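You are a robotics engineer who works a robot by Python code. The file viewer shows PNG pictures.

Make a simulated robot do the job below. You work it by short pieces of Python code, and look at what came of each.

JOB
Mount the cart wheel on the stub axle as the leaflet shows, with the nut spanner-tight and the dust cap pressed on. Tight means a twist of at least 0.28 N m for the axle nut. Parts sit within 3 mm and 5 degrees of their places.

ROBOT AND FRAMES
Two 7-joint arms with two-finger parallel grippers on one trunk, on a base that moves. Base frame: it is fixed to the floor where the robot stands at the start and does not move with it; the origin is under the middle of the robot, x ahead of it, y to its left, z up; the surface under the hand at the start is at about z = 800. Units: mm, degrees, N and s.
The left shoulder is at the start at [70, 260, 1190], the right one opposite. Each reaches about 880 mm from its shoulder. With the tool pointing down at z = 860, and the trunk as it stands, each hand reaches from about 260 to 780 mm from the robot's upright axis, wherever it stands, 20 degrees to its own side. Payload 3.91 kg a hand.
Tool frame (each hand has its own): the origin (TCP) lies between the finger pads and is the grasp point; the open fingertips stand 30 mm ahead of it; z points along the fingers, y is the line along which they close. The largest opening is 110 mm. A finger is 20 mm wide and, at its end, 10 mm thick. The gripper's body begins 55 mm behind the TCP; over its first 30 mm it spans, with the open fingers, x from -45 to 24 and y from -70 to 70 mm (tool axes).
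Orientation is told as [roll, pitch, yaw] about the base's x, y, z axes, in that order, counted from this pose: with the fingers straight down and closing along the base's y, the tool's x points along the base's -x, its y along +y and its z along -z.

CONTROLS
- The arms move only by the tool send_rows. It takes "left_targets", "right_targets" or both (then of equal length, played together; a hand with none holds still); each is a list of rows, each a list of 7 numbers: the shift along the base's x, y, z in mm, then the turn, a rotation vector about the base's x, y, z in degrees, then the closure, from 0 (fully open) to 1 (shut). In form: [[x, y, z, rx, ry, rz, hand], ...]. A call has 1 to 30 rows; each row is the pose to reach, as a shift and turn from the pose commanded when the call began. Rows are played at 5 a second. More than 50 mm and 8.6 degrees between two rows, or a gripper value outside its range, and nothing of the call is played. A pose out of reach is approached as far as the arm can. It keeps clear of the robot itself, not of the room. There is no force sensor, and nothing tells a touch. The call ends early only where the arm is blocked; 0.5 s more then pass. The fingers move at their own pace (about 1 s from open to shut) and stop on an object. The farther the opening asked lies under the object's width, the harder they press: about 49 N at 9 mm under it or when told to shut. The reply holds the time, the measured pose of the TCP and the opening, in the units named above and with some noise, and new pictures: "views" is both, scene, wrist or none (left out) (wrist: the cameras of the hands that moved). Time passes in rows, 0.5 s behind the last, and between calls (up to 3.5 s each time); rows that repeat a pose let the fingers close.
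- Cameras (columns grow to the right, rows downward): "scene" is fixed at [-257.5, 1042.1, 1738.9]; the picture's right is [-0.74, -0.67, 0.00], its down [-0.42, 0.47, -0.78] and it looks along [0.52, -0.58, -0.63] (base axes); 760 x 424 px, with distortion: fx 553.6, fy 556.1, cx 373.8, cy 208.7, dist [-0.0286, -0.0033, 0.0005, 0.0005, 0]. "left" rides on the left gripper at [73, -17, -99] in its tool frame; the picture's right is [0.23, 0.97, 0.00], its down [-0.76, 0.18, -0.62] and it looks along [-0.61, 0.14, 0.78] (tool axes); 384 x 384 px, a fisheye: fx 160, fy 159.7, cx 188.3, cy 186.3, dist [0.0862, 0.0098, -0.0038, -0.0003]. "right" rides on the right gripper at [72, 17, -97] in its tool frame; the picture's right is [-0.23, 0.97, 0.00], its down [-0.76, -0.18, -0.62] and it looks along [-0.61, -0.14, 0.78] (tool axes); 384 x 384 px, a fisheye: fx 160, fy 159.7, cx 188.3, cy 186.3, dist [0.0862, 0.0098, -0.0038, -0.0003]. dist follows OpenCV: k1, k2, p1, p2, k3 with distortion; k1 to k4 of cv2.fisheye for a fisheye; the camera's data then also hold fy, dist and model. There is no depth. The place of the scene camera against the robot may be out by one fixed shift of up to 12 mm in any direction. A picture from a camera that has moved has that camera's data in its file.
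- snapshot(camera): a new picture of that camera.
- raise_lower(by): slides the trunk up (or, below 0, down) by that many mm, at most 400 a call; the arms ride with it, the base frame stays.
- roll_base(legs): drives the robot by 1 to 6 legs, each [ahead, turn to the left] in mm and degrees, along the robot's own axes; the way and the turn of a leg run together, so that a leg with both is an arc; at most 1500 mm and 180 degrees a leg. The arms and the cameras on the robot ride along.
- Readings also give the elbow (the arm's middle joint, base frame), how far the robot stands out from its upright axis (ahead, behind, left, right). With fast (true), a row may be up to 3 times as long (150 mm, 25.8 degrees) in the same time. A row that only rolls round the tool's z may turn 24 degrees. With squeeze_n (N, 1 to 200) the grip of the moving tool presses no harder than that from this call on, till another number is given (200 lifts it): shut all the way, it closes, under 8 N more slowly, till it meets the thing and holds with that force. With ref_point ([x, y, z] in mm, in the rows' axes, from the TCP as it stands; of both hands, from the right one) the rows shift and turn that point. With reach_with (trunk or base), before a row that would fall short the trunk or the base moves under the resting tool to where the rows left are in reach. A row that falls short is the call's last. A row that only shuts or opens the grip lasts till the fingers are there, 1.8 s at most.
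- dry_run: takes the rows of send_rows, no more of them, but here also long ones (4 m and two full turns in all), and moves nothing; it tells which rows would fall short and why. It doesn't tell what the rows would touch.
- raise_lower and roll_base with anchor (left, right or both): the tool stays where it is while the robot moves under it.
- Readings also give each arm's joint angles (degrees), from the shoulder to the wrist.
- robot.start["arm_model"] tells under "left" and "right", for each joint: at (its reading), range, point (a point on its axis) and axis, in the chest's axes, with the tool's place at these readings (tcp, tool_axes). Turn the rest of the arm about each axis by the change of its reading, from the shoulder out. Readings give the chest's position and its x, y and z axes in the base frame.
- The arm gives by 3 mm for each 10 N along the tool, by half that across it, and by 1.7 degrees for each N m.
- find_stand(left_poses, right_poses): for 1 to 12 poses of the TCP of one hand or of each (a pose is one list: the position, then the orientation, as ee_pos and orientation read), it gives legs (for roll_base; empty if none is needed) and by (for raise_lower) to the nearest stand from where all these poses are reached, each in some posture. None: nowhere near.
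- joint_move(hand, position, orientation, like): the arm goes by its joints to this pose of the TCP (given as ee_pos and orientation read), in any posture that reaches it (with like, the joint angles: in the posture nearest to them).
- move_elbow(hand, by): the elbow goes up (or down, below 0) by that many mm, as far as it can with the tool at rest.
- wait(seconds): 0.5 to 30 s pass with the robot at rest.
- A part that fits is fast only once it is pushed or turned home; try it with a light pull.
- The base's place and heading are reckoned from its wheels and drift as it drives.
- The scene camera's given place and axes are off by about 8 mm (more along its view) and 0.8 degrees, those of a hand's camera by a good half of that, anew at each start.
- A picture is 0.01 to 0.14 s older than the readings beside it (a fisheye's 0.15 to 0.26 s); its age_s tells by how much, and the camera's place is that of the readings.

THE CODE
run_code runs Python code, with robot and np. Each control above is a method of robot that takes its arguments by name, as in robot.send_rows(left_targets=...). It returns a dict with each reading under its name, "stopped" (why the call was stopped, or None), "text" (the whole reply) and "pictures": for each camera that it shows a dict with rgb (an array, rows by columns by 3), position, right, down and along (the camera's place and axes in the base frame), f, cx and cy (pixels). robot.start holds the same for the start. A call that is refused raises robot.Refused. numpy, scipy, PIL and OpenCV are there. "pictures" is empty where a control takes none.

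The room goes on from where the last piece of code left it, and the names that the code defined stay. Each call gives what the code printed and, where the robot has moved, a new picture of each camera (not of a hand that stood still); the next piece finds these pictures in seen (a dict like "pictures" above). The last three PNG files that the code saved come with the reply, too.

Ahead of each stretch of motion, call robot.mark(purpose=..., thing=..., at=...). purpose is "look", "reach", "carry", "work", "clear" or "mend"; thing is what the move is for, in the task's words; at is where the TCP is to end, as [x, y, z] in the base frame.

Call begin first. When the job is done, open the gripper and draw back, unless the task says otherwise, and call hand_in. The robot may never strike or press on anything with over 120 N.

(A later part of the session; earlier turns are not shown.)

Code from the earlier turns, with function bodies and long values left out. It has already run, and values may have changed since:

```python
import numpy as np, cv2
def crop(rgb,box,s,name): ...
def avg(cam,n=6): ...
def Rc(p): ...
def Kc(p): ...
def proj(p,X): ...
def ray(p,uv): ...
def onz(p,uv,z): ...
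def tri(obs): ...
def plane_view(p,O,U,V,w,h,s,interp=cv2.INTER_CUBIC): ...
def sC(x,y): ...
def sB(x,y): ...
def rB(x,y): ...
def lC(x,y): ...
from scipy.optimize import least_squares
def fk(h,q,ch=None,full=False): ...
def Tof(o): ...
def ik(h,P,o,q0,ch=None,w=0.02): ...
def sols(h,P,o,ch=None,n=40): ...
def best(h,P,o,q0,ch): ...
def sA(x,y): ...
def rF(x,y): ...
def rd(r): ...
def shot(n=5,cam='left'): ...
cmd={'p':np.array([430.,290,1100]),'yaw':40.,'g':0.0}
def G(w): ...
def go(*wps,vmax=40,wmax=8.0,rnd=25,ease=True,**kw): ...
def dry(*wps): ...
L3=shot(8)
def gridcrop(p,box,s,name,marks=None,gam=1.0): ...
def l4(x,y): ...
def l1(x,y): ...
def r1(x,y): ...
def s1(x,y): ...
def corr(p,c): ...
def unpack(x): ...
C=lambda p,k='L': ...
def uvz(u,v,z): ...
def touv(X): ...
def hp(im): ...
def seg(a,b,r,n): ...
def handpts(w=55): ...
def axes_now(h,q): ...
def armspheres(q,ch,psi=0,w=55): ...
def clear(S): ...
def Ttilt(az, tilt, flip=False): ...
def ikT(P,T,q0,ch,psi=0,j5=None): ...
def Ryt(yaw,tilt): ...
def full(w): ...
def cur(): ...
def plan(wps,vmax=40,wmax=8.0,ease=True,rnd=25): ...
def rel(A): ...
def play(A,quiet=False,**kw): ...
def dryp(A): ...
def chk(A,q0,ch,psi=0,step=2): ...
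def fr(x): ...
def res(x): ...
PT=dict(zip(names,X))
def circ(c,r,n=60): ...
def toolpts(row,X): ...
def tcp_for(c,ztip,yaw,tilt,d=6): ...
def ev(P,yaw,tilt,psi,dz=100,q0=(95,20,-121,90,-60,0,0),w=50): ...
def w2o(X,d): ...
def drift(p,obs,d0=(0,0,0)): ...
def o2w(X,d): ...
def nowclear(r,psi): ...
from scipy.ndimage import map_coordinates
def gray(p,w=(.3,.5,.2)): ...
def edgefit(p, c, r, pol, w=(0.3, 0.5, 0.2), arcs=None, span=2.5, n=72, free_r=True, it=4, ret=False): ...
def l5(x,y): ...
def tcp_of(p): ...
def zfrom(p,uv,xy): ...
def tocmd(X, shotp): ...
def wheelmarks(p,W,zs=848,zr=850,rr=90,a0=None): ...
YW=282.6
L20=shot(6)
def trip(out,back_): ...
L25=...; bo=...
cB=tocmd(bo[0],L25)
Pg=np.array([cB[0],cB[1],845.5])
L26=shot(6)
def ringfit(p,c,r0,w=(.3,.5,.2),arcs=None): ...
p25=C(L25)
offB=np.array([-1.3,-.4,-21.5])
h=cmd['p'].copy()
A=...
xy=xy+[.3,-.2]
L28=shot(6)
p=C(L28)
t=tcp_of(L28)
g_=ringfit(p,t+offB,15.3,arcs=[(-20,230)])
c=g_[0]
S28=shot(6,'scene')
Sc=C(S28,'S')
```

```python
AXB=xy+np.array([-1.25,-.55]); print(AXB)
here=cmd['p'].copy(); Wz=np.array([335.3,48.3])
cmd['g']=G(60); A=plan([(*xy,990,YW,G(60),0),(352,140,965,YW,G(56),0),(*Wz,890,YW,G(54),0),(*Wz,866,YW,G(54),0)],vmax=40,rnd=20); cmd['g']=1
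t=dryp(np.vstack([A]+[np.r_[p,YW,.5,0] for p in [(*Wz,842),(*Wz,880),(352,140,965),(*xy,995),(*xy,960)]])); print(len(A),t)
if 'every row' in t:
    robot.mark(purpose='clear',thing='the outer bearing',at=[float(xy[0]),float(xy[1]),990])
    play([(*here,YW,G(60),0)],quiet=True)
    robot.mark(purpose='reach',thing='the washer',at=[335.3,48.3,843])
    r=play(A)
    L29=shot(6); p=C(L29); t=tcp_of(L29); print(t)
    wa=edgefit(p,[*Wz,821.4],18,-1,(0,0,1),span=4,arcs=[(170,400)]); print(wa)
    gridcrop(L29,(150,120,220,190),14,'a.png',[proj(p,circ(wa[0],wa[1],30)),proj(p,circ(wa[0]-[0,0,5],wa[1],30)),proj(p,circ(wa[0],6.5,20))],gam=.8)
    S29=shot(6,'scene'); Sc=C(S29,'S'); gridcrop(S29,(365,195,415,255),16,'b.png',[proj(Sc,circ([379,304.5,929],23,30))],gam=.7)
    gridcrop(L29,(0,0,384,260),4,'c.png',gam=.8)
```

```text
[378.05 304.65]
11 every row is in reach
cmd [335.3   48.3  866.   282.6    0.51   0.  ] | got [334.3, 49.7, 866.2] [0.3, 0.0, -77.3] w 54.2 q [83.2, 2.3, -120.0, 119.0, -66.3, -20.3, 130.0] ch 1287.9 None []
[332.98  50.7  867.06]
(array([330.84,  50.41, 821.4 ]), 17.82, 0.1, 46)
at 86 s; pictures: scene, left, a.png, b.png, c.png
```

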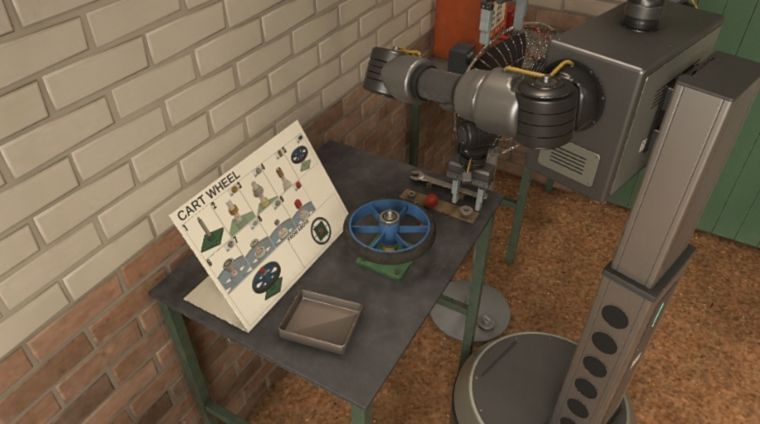

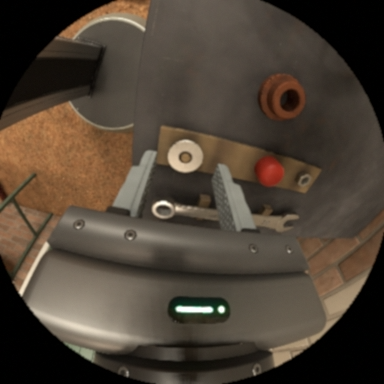

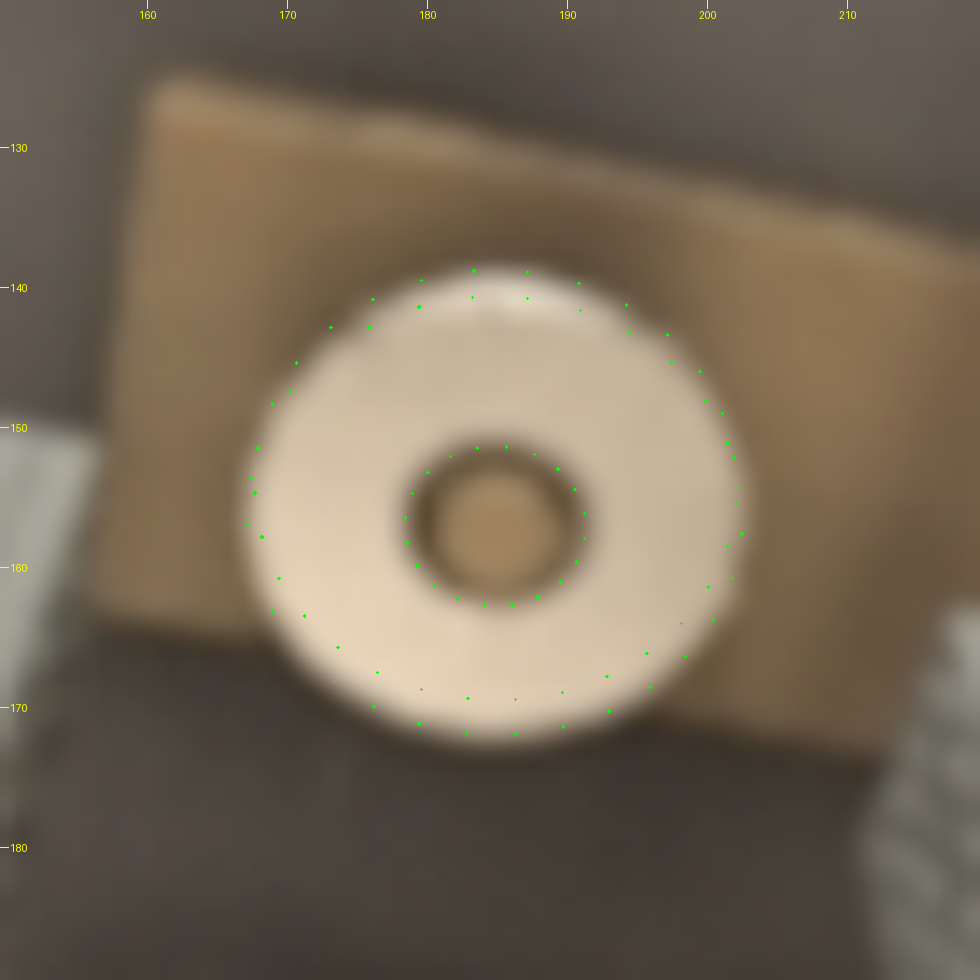

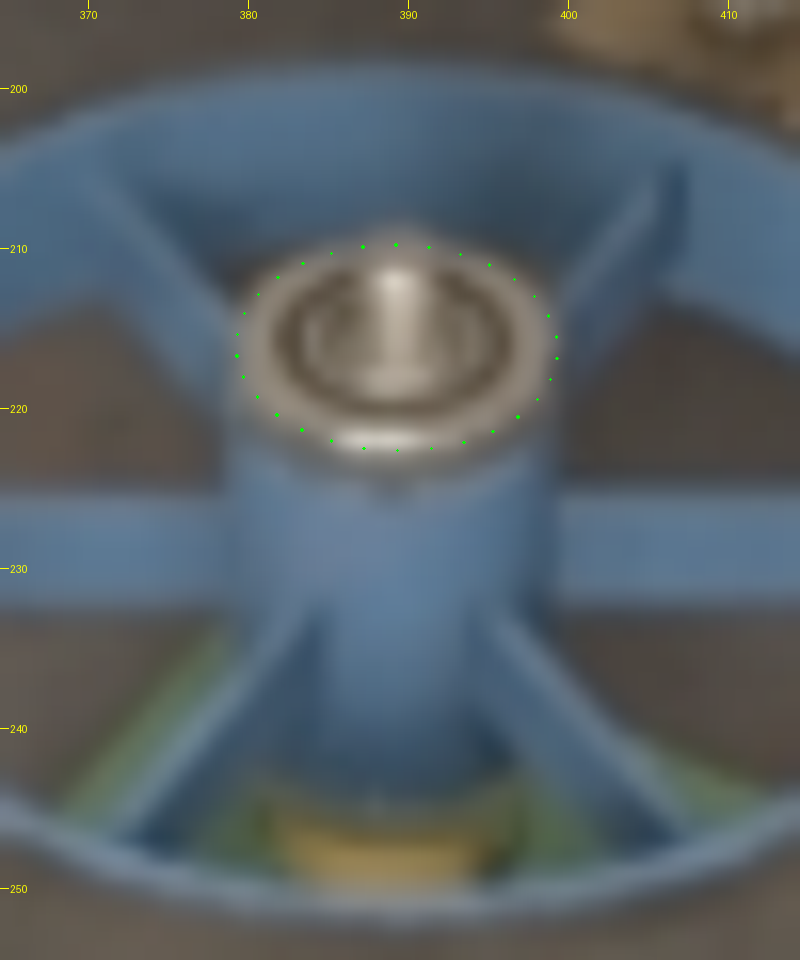

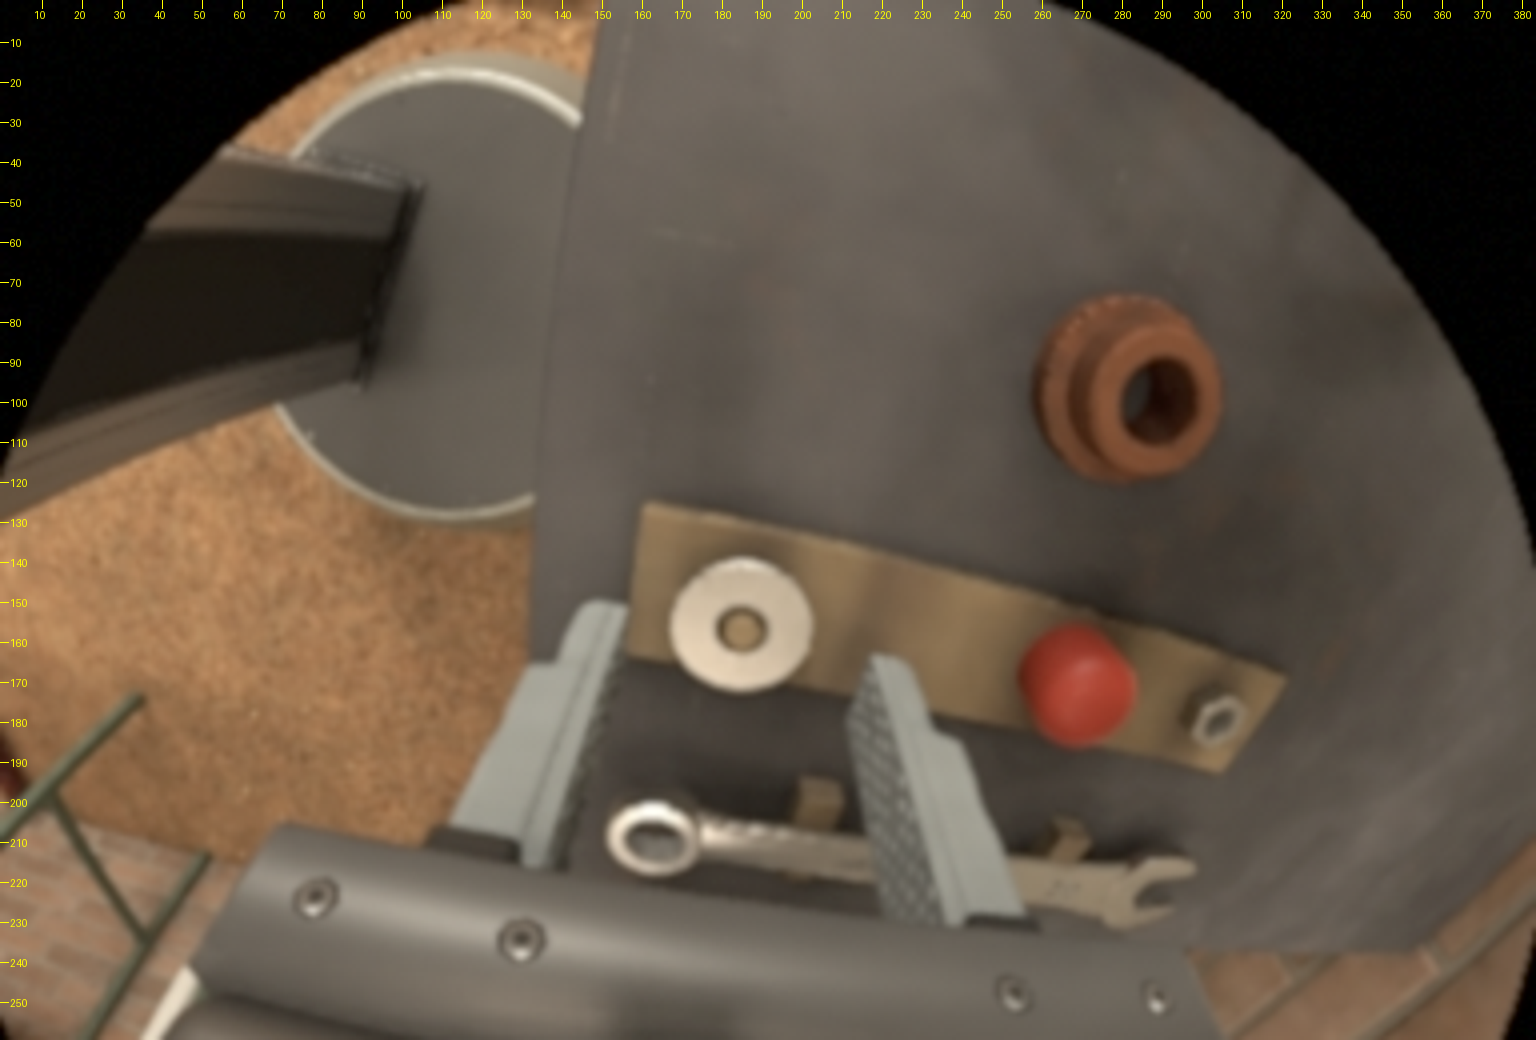

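```python
cw=tocmd(wa[0],L29); Pg=np.array([cw[0],cw[1],843.5]); print(Pg)
A=plan([(*Pg,YW,G(50),0)],vmax=14)
r=play(np.vstack([A,np.r_[Pg,YW,1,0]]),squeeze_n=20)
L30=shot(5); p=C(L30); t=tcp_of(L30); print(t)
for dz in (-24,-22.5,-21):
    w_=edgefit(p,t+[-1.5-(dz+22)*.28,0+(dz+22)*.6,dz],17.8,-1,(0,0,1),span=2.5,arcs=[(200,365)]); h_=edgefit(p,w_[0],6.7,1,(0,0,1),span=1.5); print(dz,w_,w_[0]-t,h_,h_[0]-t)
gridcrop(L30,(150,130,220,200),14,'a.png',[proj(p,circ(w_[0],w_[1],30)),proj(p,circ(h_[0],h_[1],20))],gam=.8)
```

```text
[334.48  48.31 843.5 ]
cmd [334.48  48.31 843.5  282.6    1.     0.  ] | got [334.1, 50.5, 843.5] [0.4, 0.3, -77.4] w 34.9 q [80.3, 2.2, -121.3, 115.9, -65.4, -22.2, 127.3] ch 1287.9 None []
[333.59  49.05 843.63]
-24 (array([332.48,  48.32, 819.63]), 17.88, 0.11, 33) [ -1.11  -0.73 -24.  ] (array([332.45,  48.63, 819.63]), 6.68, 0.12, 72) [ -1.14  -0.42 -24.  ]
-22.5 (array([332.09,  49.17, 821.13]), 17.66, 0.11, 33) [ -1.5    0.12 -22.5 ] (array([332.06,  49.48, 821.13]), 6.6, 0.12, 72) [ -1.53   0.43 -22.5 ]
-21 (array([331.69,  50.01, 822.63]), 17.44, 0.11, 33) [ -1.9    0.96 -21.  ] (array([331.66,  50.33, 822.63]), 6.52, 0.11, 72) [ -1.93   1.28 -21.  ]
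at 89 s; pictures: scene, left, a.png
```

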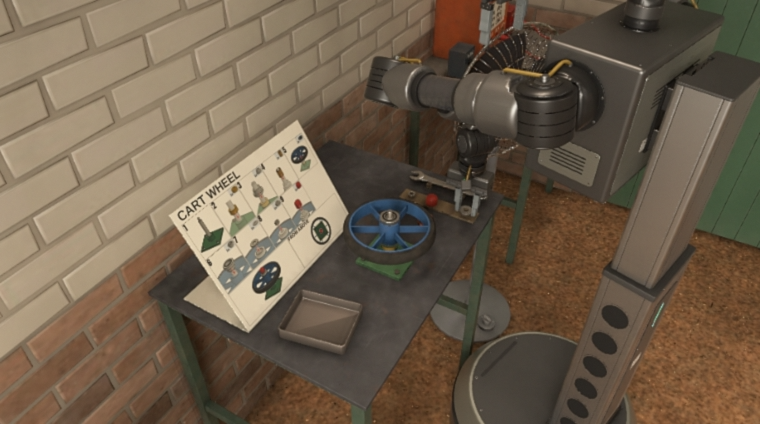

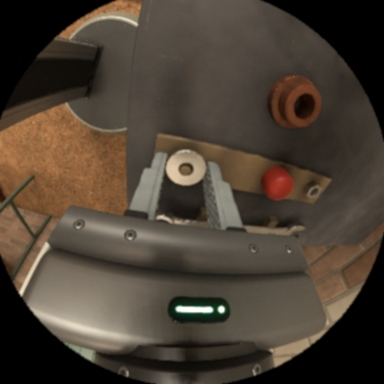

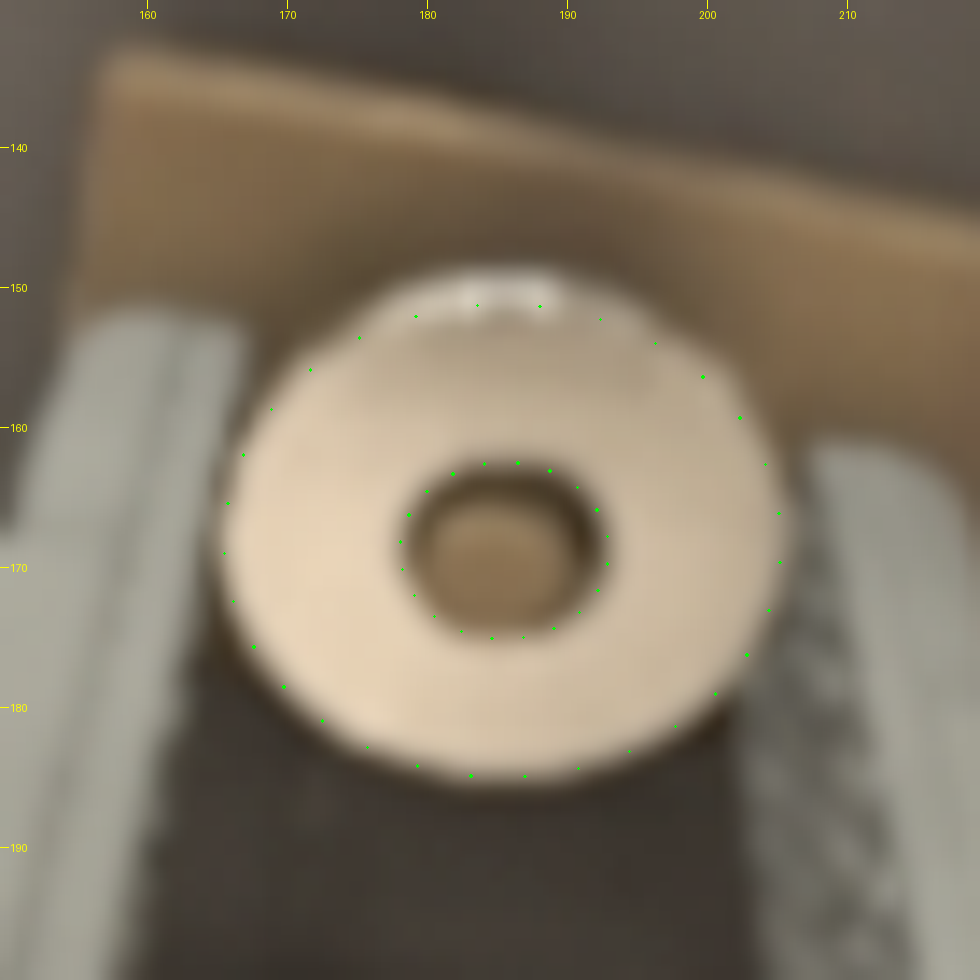

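```python
offWa=np.array([-1.3,-.2,-23.3]); xy=AXB-offWa[:2]; h=cmd['p'].copy()
robot.mark(purpose='carry',thing='the washer onto the stub axle',at=[float(xy[0]),float(xy[1]),960])
r=go((h[0],h[1],885,YW,1,0),(352,140,968,YW,1,0),(*xy,998,YW,1,0),(*xy,978.5,YW,1,0),vmax=34,rnd=14)
L31=shot(6); p=C(L31); t=tcp_of(L31); print(t)
w_=edgefit(p,t+offWa,17.8,-1,(0,0,1),span=2,arcs=[(200,365)],free_r=False); print(w_,w_[0]-t); c=t+offWa
gridcrop(L31,(150,125,220,195),14,'a.png',[proj(p,circ(c,17.8,30)),proj(p,circ([*c[:2],947],5,20)),proj(p,circ([*c[:2],930],23,40))],gam=.8)
```

```text
cmd [379.35 304.85 978.5  282.6    1.     0.  ] | got [377.9, 306.8, 978.3] [0.2, 0.4, -77.3] w 34.9 q [103.1, 51.6, -121.0, 137.0, -70.1, -9.5, 97.4] ch 1284.8 None []
[377.59 305.94 978.7 ]
(array([376.13, 306.11, 955.4 ]), 17.8, 0.27, 33) [ -1.46   0.17 -23.3 ]
at 92 s; pictures: scene, left, a.png
```

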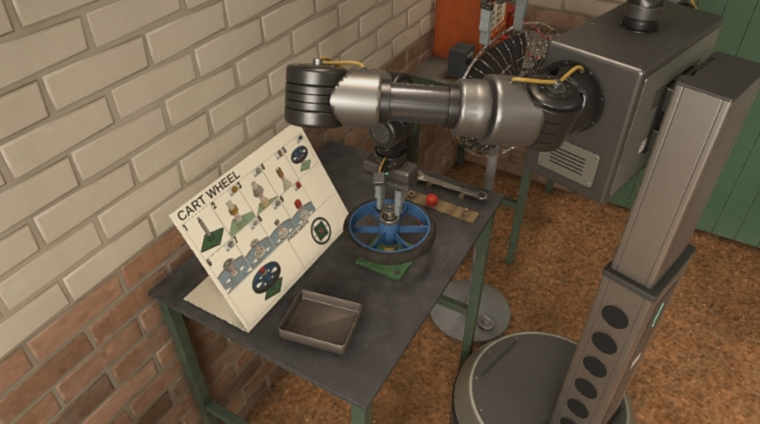

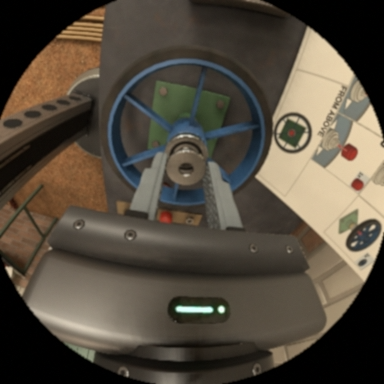

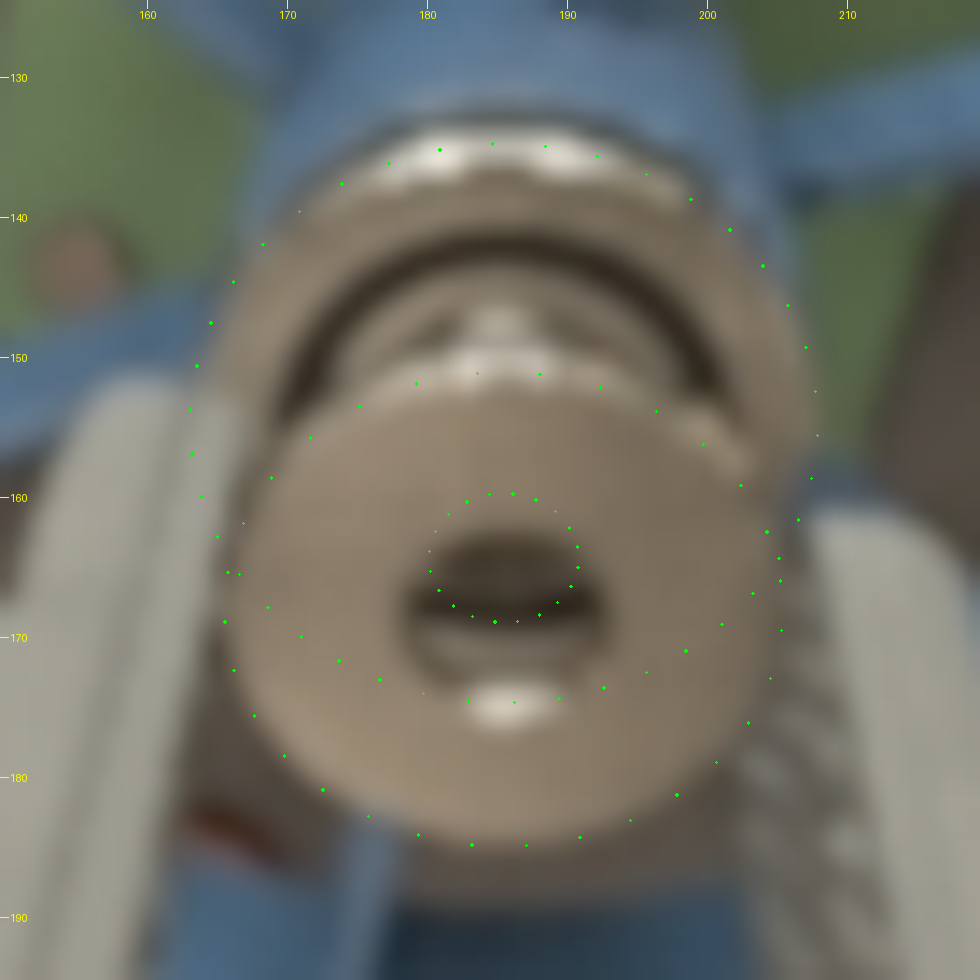

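```python
for z in (928,930,932):
    g_=ringfit(p,[c[0]-(z-930)*.25,c[1]+(z-930)*.5,z],15.45,arcs=[(25,155)]); print(z,g_,g_[0]-c)
# compare with the picture at the seated bearing
print(tcp_of(L28)[2]-21.5)
```

```text
928 (array([376.76, 304.83, 928.  ]), 15.57, 0.08, 0.14) [  0.47  -0.91 -27.4 ]
930 (array([376.33, 305.75, 930.  ]), 15.37, 0.08, 0.14) [  0.04   0.01 -25.4 ]
932 (array([375.89, 306.7 , 932.  ]), 15.16, 0.08, 0.14) [ -0.39   0.95 -23.4 ]
930.3836340762784
at 92 s; pictures: none, as the robot has not moved
```

```python
xy=xy+[.25,-.5]
r=play([(*xy,z,YW,1,0) for z in (977,975,972.5,969,965,962,960)])
L32=shot(6); p=C(L32); t=tcp_of(L32); print(t)
w_=edgefit(p,t+offWa,17.8,-1,(0,0,1),span=2,arcs=[(200,365)],free_r=False); print(w_,w_[0]-t); c=t+offWa
gridcrop(L32,(150,125,220,195),14,'a.png',[proj(p,circ(c,17.8,30)),proj(p,circ([*c[:2],947],5,20)),proj(p,circ([*c[:2],929.5],23,40))],gam=.8)
# the nut, as seen earlier
for nm,P_,rad in (('b',L3,14),('c',L20,14)):
    pp=C(P_); uv=proj(pp,PT['nut']); b=(int(uv[0]-rad),int(uv[1]-rad),int(uv[0]+rad),int(uv[1]+rad)); gridcrop(P_,b,28,nm+'.png',gam=.7)
```

```text
cmd [379.6  304.35 960.   282.6    1.     0.  ] | got [378.9, 306.0, 959.3] [0.2, 0.3, -77.3] w 34.9 q [100.7, 50.8, -122.6, 135.2, -68.0, -12.3, 95.9] ch 1285.0 None []
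[378.97 306.52 959.71]
(array([377.3 , 306.5 , 936.41]), 17.8, 0.57, 33) [ -1.67  -0.02 -23.3 ]
at 93 s; pictures: scene, left, a.png, b.png, c.png
```

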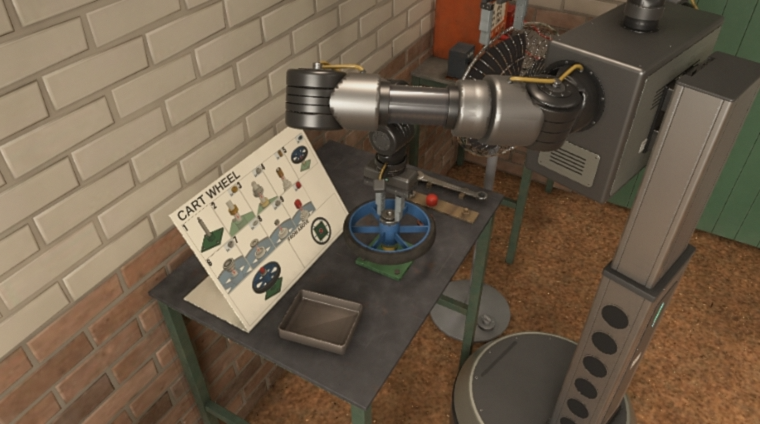

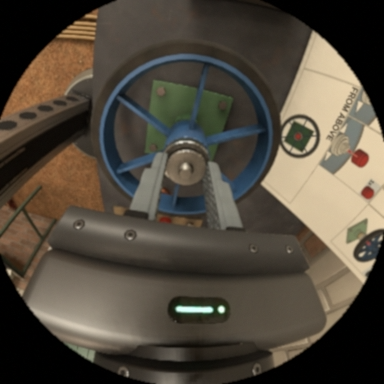

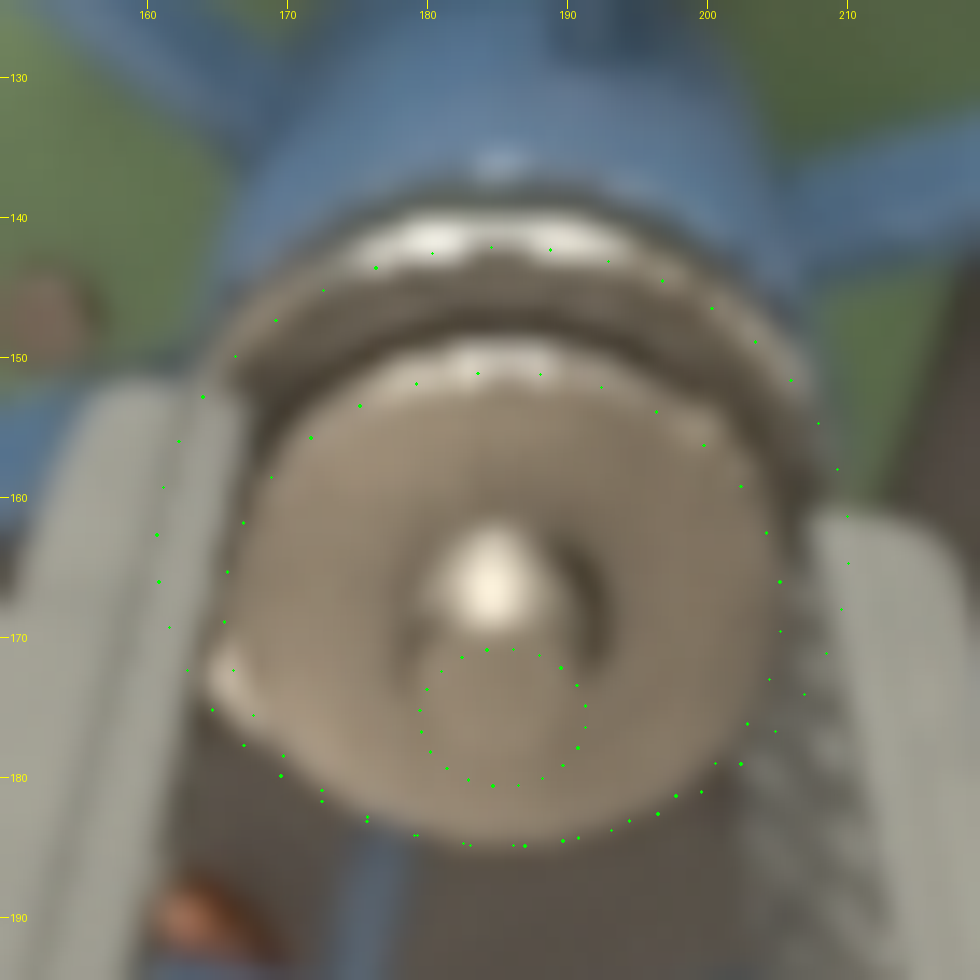

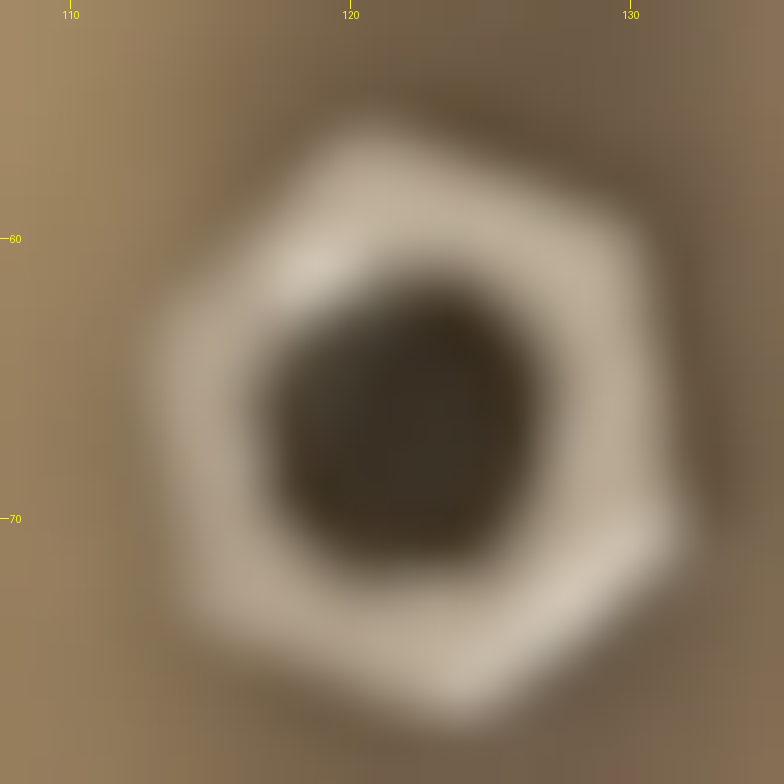

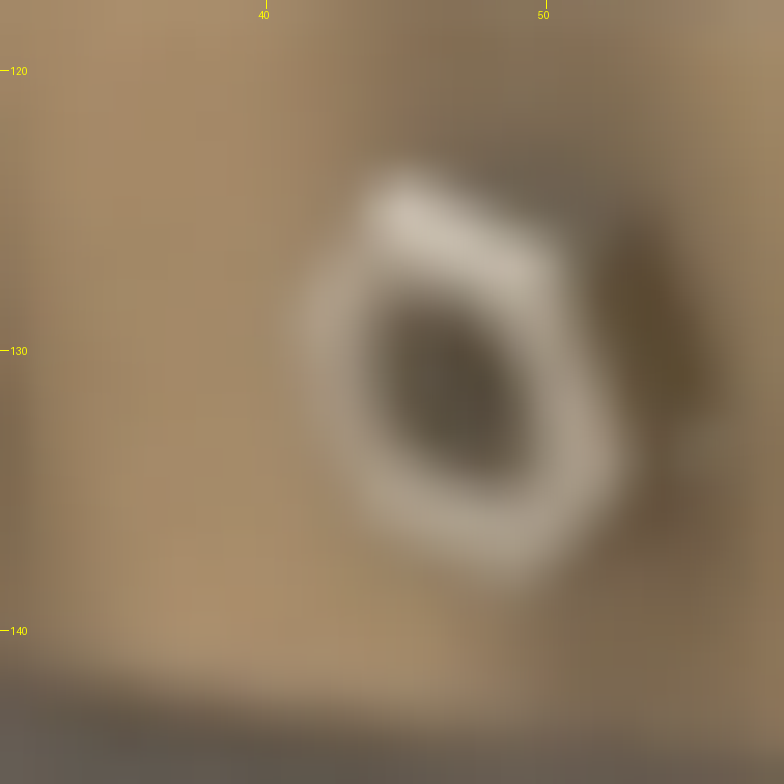

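```python
p3=C(L3); Vn=np.array([onz(p3,uv,817.9) for uv in [(120.7,55.3),(130.3,59.5),(132.2,70.5),(124.2,77.3),(114.5,73.3),(112.8,63)]]); cn=Vn.mean(0)
ang=np.degrees(np.arctan2(*(Vn-cn)[:,[1,0]].T)); print(cn,ang%60,np.hypot(*(Vn-cn)[:,:2].T))
def hexpts(c,af,a0,n=6,lo=.15):
    # a0: direction of a flat's normal
    o=[];N=[]
    for k in range(6):
        a=np.radians(a0+60*k); nn=np.array([np.cos(a),np.sin(a),0]); tt=np.array([-nn[1],nn[0],0])
        for s_ in np.linspace(-1+2*lo,1-2*lo,n): o.append(np.array(c)+nn*af/2+tt*s_*af/2/np.sqrt(3)); N.append(nn)
    return np.array(o),np.array(N)
def hexfit(p,c,af,a0,pol=-1,w=(0,.2,.8),faces=range(6),free_af=True):
    g=gray(p,w); c=np.array(c,float)
    for it in range(5):
        X,N=hexpts(c,af,a0,7,.2); fid=np.repeat(np.arange(6),7); t=np.linspace(-1.8,1.8,37)
        uv=proj(p,X[:,None,:]+N[:,None,:]*t[None,:,None]); I=map_coordinates(g,[uv[...,1],uv[...,0]],order=3); d=np.gradient(I,axis=1)*pol
        m=d.max(1); Wt=np.maximum(d-.6*m[:,None],0); tt=(Wt*t).sum(1)/(Wt.sum(1)+1e-9); E=X+N*tt[:,None]; ok=np.isin(fid,list(faces))&(m>0)
        def f(x):
            a=np.radians(x[3]+60*fid); return ((E[:,0]-x[0])*np.cos(a)+(E[:,1]-x[1])*np.sin(a)-(x[2] if free_af else af)/2)[ok]
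        s=least_squares(f,[c[0],c[1],af,a0],loss='soft_l1',f_scale=.2); c[:2]=s.x[:2]; af=s.x[2] if free_af else af; a0=s.x[3]
    return c.round(2),round(af,2),round(a0,1),round(float(np.sqrt(np.mean(s.fun**2))),2)
a_n=(np.mean(ang%60)+30)%60; print(hexfit(p3,cn,19,a_n))
for yaw in (320,335,350,357):
    print(yaw,dryp([np.r_[xy,995,YW,.5,0],np.r_[460,140,960,yaw,.5,0],np.r_[489,87,840,yaw,.5,0],np.r_[460,140,960,yaw,.5,0],np.r_[xy,1000,yaw,.5,0],np.r_[xy,975,yaw,.5,0]]))
print(r['text'])
```

```text
[489.15  87.12 817.9 ] [55.45 56.04 55.07 56.38 54.52 56.29] [11.45 10.88 11.33 11.27 11.06 11.05]
(array([489.02,  87.59, 817.9 ]), np.float64(18.91), np.float64(26.0), 0.19)
320 every row is in reach
335 every row is in reach
350 every row is in reach
357 left hand would fall short: row 2, 4, 5, 6 (row 2: joint 5, 7 at its end (1 is at the shoulder); short by 12.0 mm and 5.0 degrees; another posture of the arm reaches the last pose; with reach_with the robot looks for a place from which the rows are in reach)
time_s: 93.2
left_ee_pos: [378.9, 306.0, 959.3]
left_orientation: [0.2, 0.3, -77.3]
left_width: 34.9
left_joint angles: [100.7, 50.8, -122.6, 135.2, -68.0, -12.3, 95.9]
left_elbow: [354.0, 519.4, 1313.1]
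right_ee_pos: [315.8, 22.2, 1320.0]
right_orientation: [-0.1, 0.1, -3.1]
right_width: 109.9
right_joint angles: [137.1, -2.6, -80.1, 105.5, -80.3, 46.8, -153.3]
right_elbow: [310.8, -229.8, 1566.2]
left joints allow a turn about the tool's z of: [260.0, -70.0]
trunk travel left (down, up): [-798.0, 142.0]
robot x, y, heading: [-1.4, 1.0, -3.3]
stands out: [431.0, 284.0, 615.0, 323.0]
chest position: [-0.4, 0.5, 1285.0]
chest axes: [[0.9985, -0.0543, -0.0001], [0.0543, 0.9985, 0.0], [0.0001, -0.0001, 1.0]]
at 93 s; pictures: scene
```

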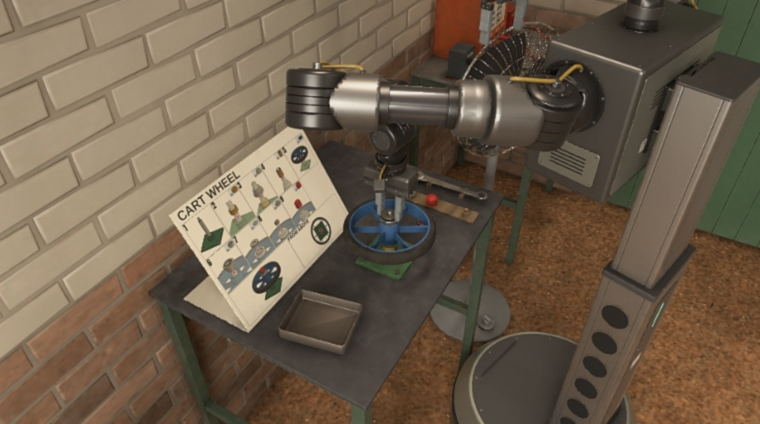

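```python
AXT=np.array([379.3,304.4])  # true axle axis in command coordinates
here=cmd['p'].copy(); N=np.array([489.2,87.2]); YN=296.
cmd['g']=G(48); A=plan([(*xy,990,YW,G(48),0),(462,138,962,293,G(40),0),(*N,885,YN,G(36),0),(*N,860,YN,G(36),0)],vmax=40,rnd=20); cmd['g']=1
t=dryp(A); print(t)
robot.mark(purpose='clear',thing='the washer',at=[float(xy[0]),float(xy[1]),990])
play([(*here,YW,G(48),0)],quiet=True)
robot.mark(purpose='reach',thing='the axle nut',at=[489.2,87.2,839])
r=play(A)
L33=shot(6); p=C(L33); t=tcp_of(L33); print(t)
nf=hexfit(p,onz(p,(185,157),817.9),19,26); print(nf)
gridcrop(L33,(160,135,210,185),18,'a.png',[proj(p,hexpts(*nf[:3])[0]),proj(p,hexpts(nf[0]-[0,0,10.5],*nf[1:3])[0])],gam=.8)
S33=shot(6,'scene'); Sc=C(S33,'S'); gridcrop(S33,(370,198,410,235),20,'b.png',[proj(Sc,circ([379,304.5,935],17.8,30))],gam=.7)
gridcrop(L33,(0,0,384,260),4,'c.png',gam=.8)
```

```text
every row is in reach
cmd [489.2   87.2  860.   296.     0.67   0.  ] | got [487.9, 89.3, 860.4] [0.5, 0.1, -63.9] w 36.7 q [85.8, 12.2, -118.5, 94.5, -61.2, -6.7, 111.0] ch 1284.7 None []
[488.73  88.75 859.78]
(array([487.4 ,  88.68, 817.9 ]), np.float64(18.97), np.float64(24.9), 0.17)
at 97 s; pictures: scene, left, a.png, b.png, c.png
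```

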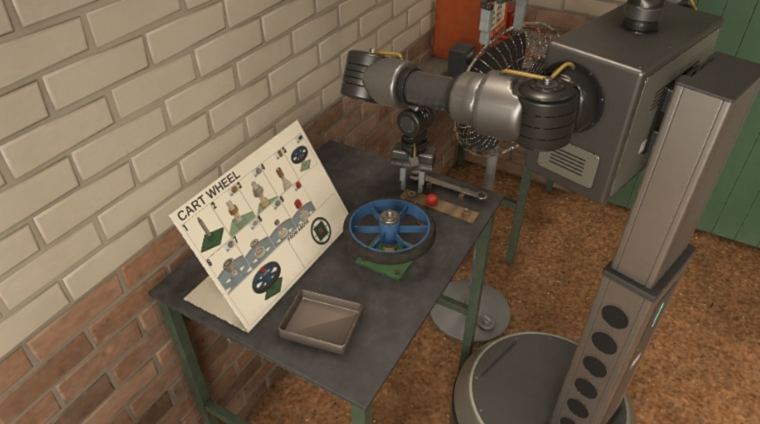

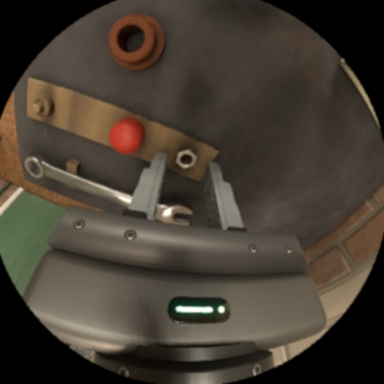

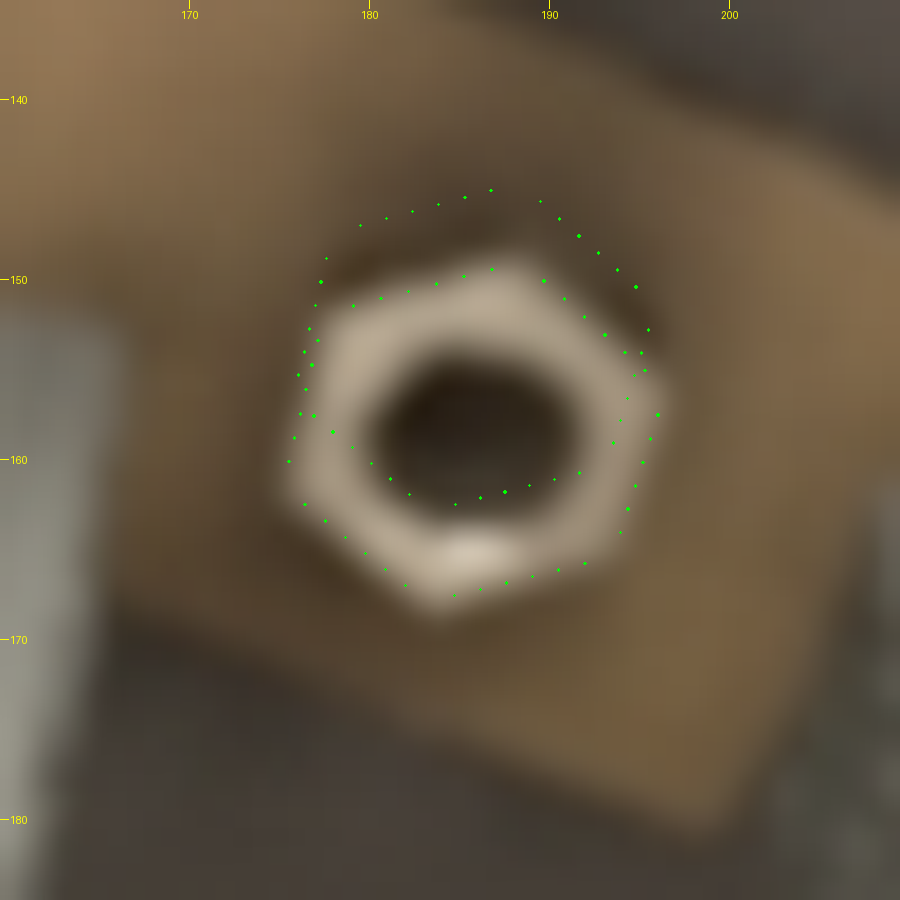

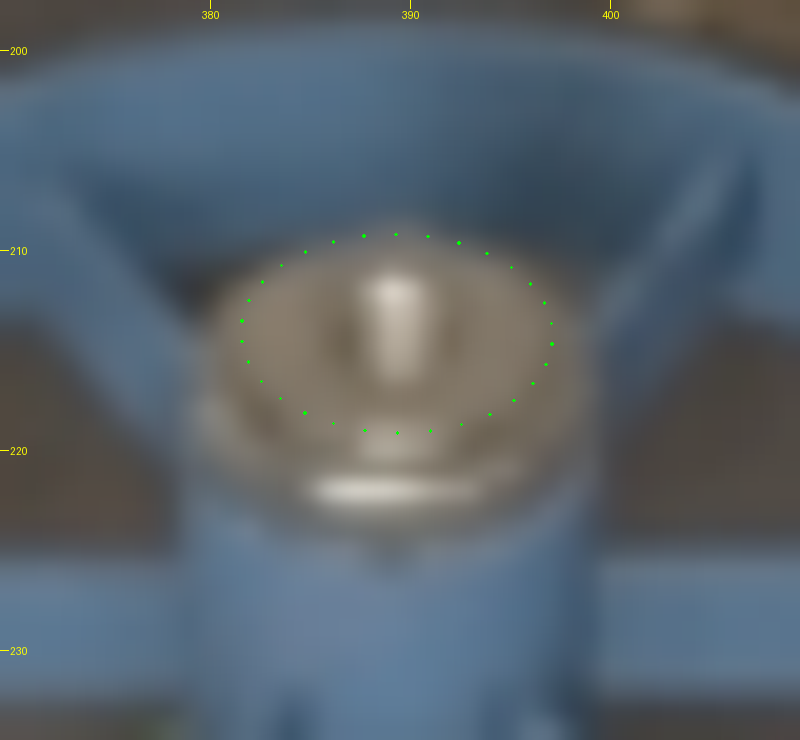

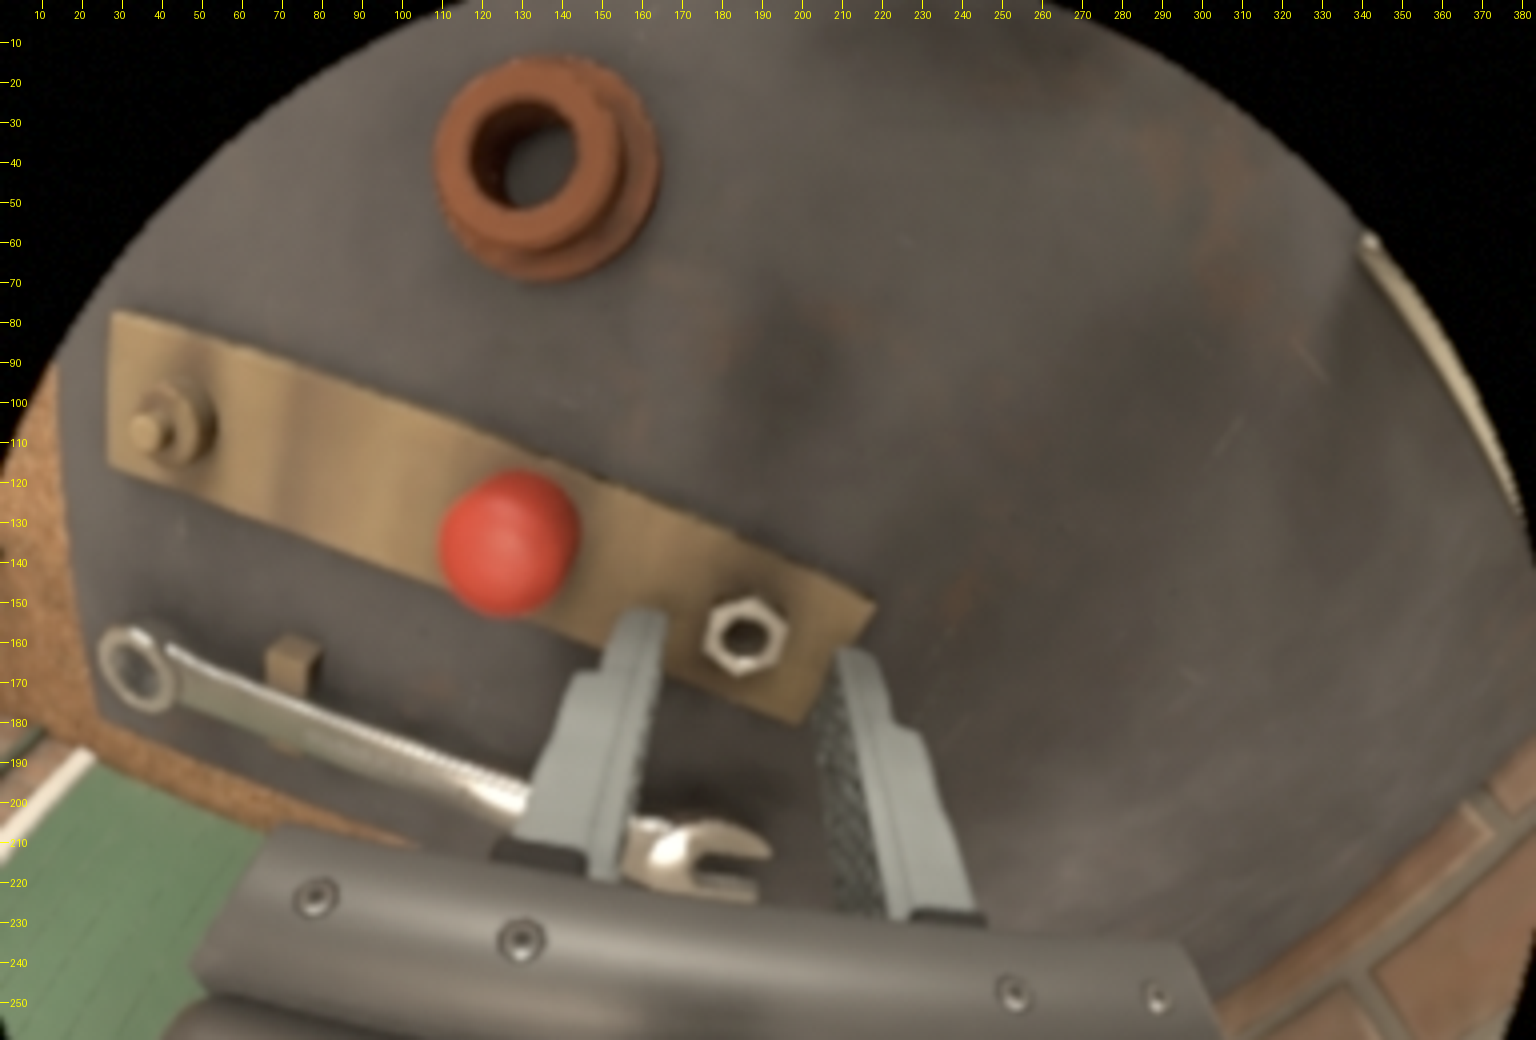

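```python
cN=tocmd(nf[0],L33); Pg=np.array([cN[0],cN[1],839.5]); YN=295.4; print(Pg)
A=plan([(*Pg,YN,G(32),0)],vmax=12)
r=play(np.vstack([A,np.r_[Pg,YN,1,0]]),squeeze_n=20)
L34=shot(6); p=C(L34); t=tcp_of(L34); print(t)
for dz in (-23,-21.5,-20):
    h_=edgefit(p,onz(p,(185.5,169.5),t[2]+dz),6,1,(0,.2,.8),span=1.5); n_=hexfit(p,h_[0],19,25.4); print(dz,h_,h_[0]-t,n_,n_[0]-t)
gridcrop(L34,(160,145,210,195),18,'a.png',[proj(p,hexpts(*n_[:3])[0]),proj(p,circ(h_[0],h_[1],20))],gam=.8)
```

```text
[489.08  87.72 839.5 ]
cmd [489.08  87.72 839.5  295.4    1.     0.  ] | got [488.8, 88.4, 839.3] [0.3, 0.2, -65.0] w 18.6 q [83.5, 11.6, -119.4, 92.0, -59.7, -7.7, 108.3] ch 1284.7 None []
[488.    88.94 839.54]
-23 (array([487.25,  87.34, 816.54]), 5.93, 0.2, 72) [ -0.75  -1.6  -23.  ] (array([487.02,  87.55, 816.54]), np.float64(18.83), np.float64(24.0), 0.38) [ -0.98  -1.39 -23.  ]
-21.5 (array([486.68,  88.1 , 818.04]), 5.86, 0.2, 72) [ -1.32  -0.84 -21.5 ] (array([486.44,  88.31, 818.04]), np.float64(18.6), np.float64(24.0), 0.38) [ -1.56  -0.63 -21.5 ]
-20 (array([486.1 ,  88.86, 819.54]), 5.79, 0.2, 72) [ -1.9   -0.08 -20.  ] (array([485.87,  89.06, 819.54]), np.float64(18.36), np.float64(24.0), 0.37) [ -2.13   0.12 -20.  ]
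at 99 s; pictures: scene, left, a.png
```

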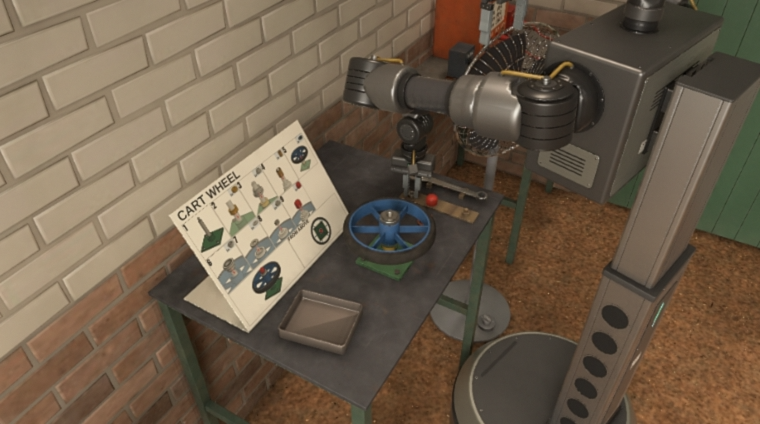

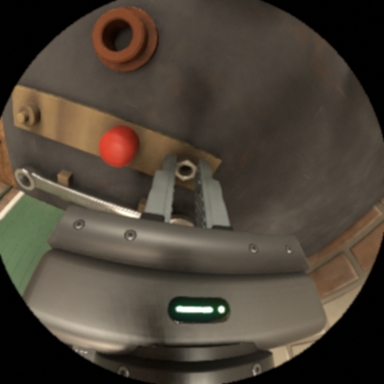

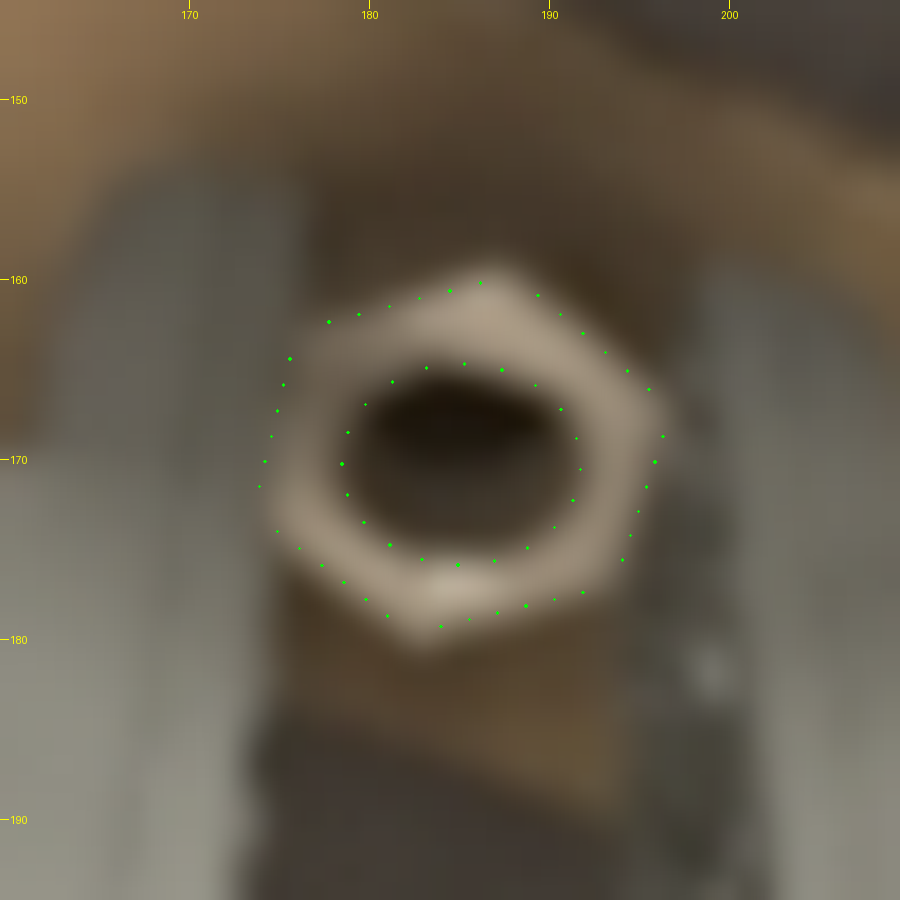

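```python
def tool_xy(v,yaw): # (toward camera, along closing axis)
    a=np.radians(yaw); return np.array([-(v[0]*np.cos(a)+v[1]*np.sin(a)),-v[0]*np.sin(a)+v[1]*np.cos(a)])
def base_xy(v,yaw):
    a=np.radians(yaw); return -v[0]*np.array([np.cos(a),np.sin(a)])+v[1]*np.array([-np.sin(a),np.cos(a)])
offN=tool_xy([-1.38,-.82],295.4); print(offN)
Y0=347.; h=cmd['p'].copy(); xy=AXT.copy()
robot.mark(purpose='carry',thing='the axle nut onto the thread',at=[379.3,304.4,977])
A=plan([(h[0],h[1],885,YN,1,0),(455,150,972,315,1,0),(*xy,1000,Y0,1,0),(*xy,982,Y0,1,0)],vmax=34,rnd=14); t=dryp(A); print(t)
if 'every row' in t:
    r=play(A); print([l for l in r['text'].split('\n') if 'allow' in l])
    L35=shot(6); p=C(L35); t=tcp_of(L35); print(t)
    c=t+np.r_[base_xy(offN,Y0),-21.7]
    gridcrop(L35,(155,125,215,190),15,'a.png',[proj(p,hexpts(c,19,Y0+90)[0]),proj(p,circ([*c[:2],946],5,20)),proj(p,circ([*c[:2],934.5],17.8,40)),proj(p,circ([*c[:2],934.5],6.7,20))],gam=.7)
```

```text
[-0.15 -1.6 ]
every row is in reach
cmd [379.3 304.4 982.  347.    1.    0. ] | got [378.3, 306.8, 982.5] [0.4, 0.3, -12.9] w 18.6 q [101.7, 52.1, -117.3, 137.1, -72.8, -7.9, 162.3] ch 1285.1 None []
["left joints allow a turn about the tool's z of: [330.0, -10.0]"]
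[377.86 305.92 982.94]
at 102 s; pictures: scene, left, a.png
```

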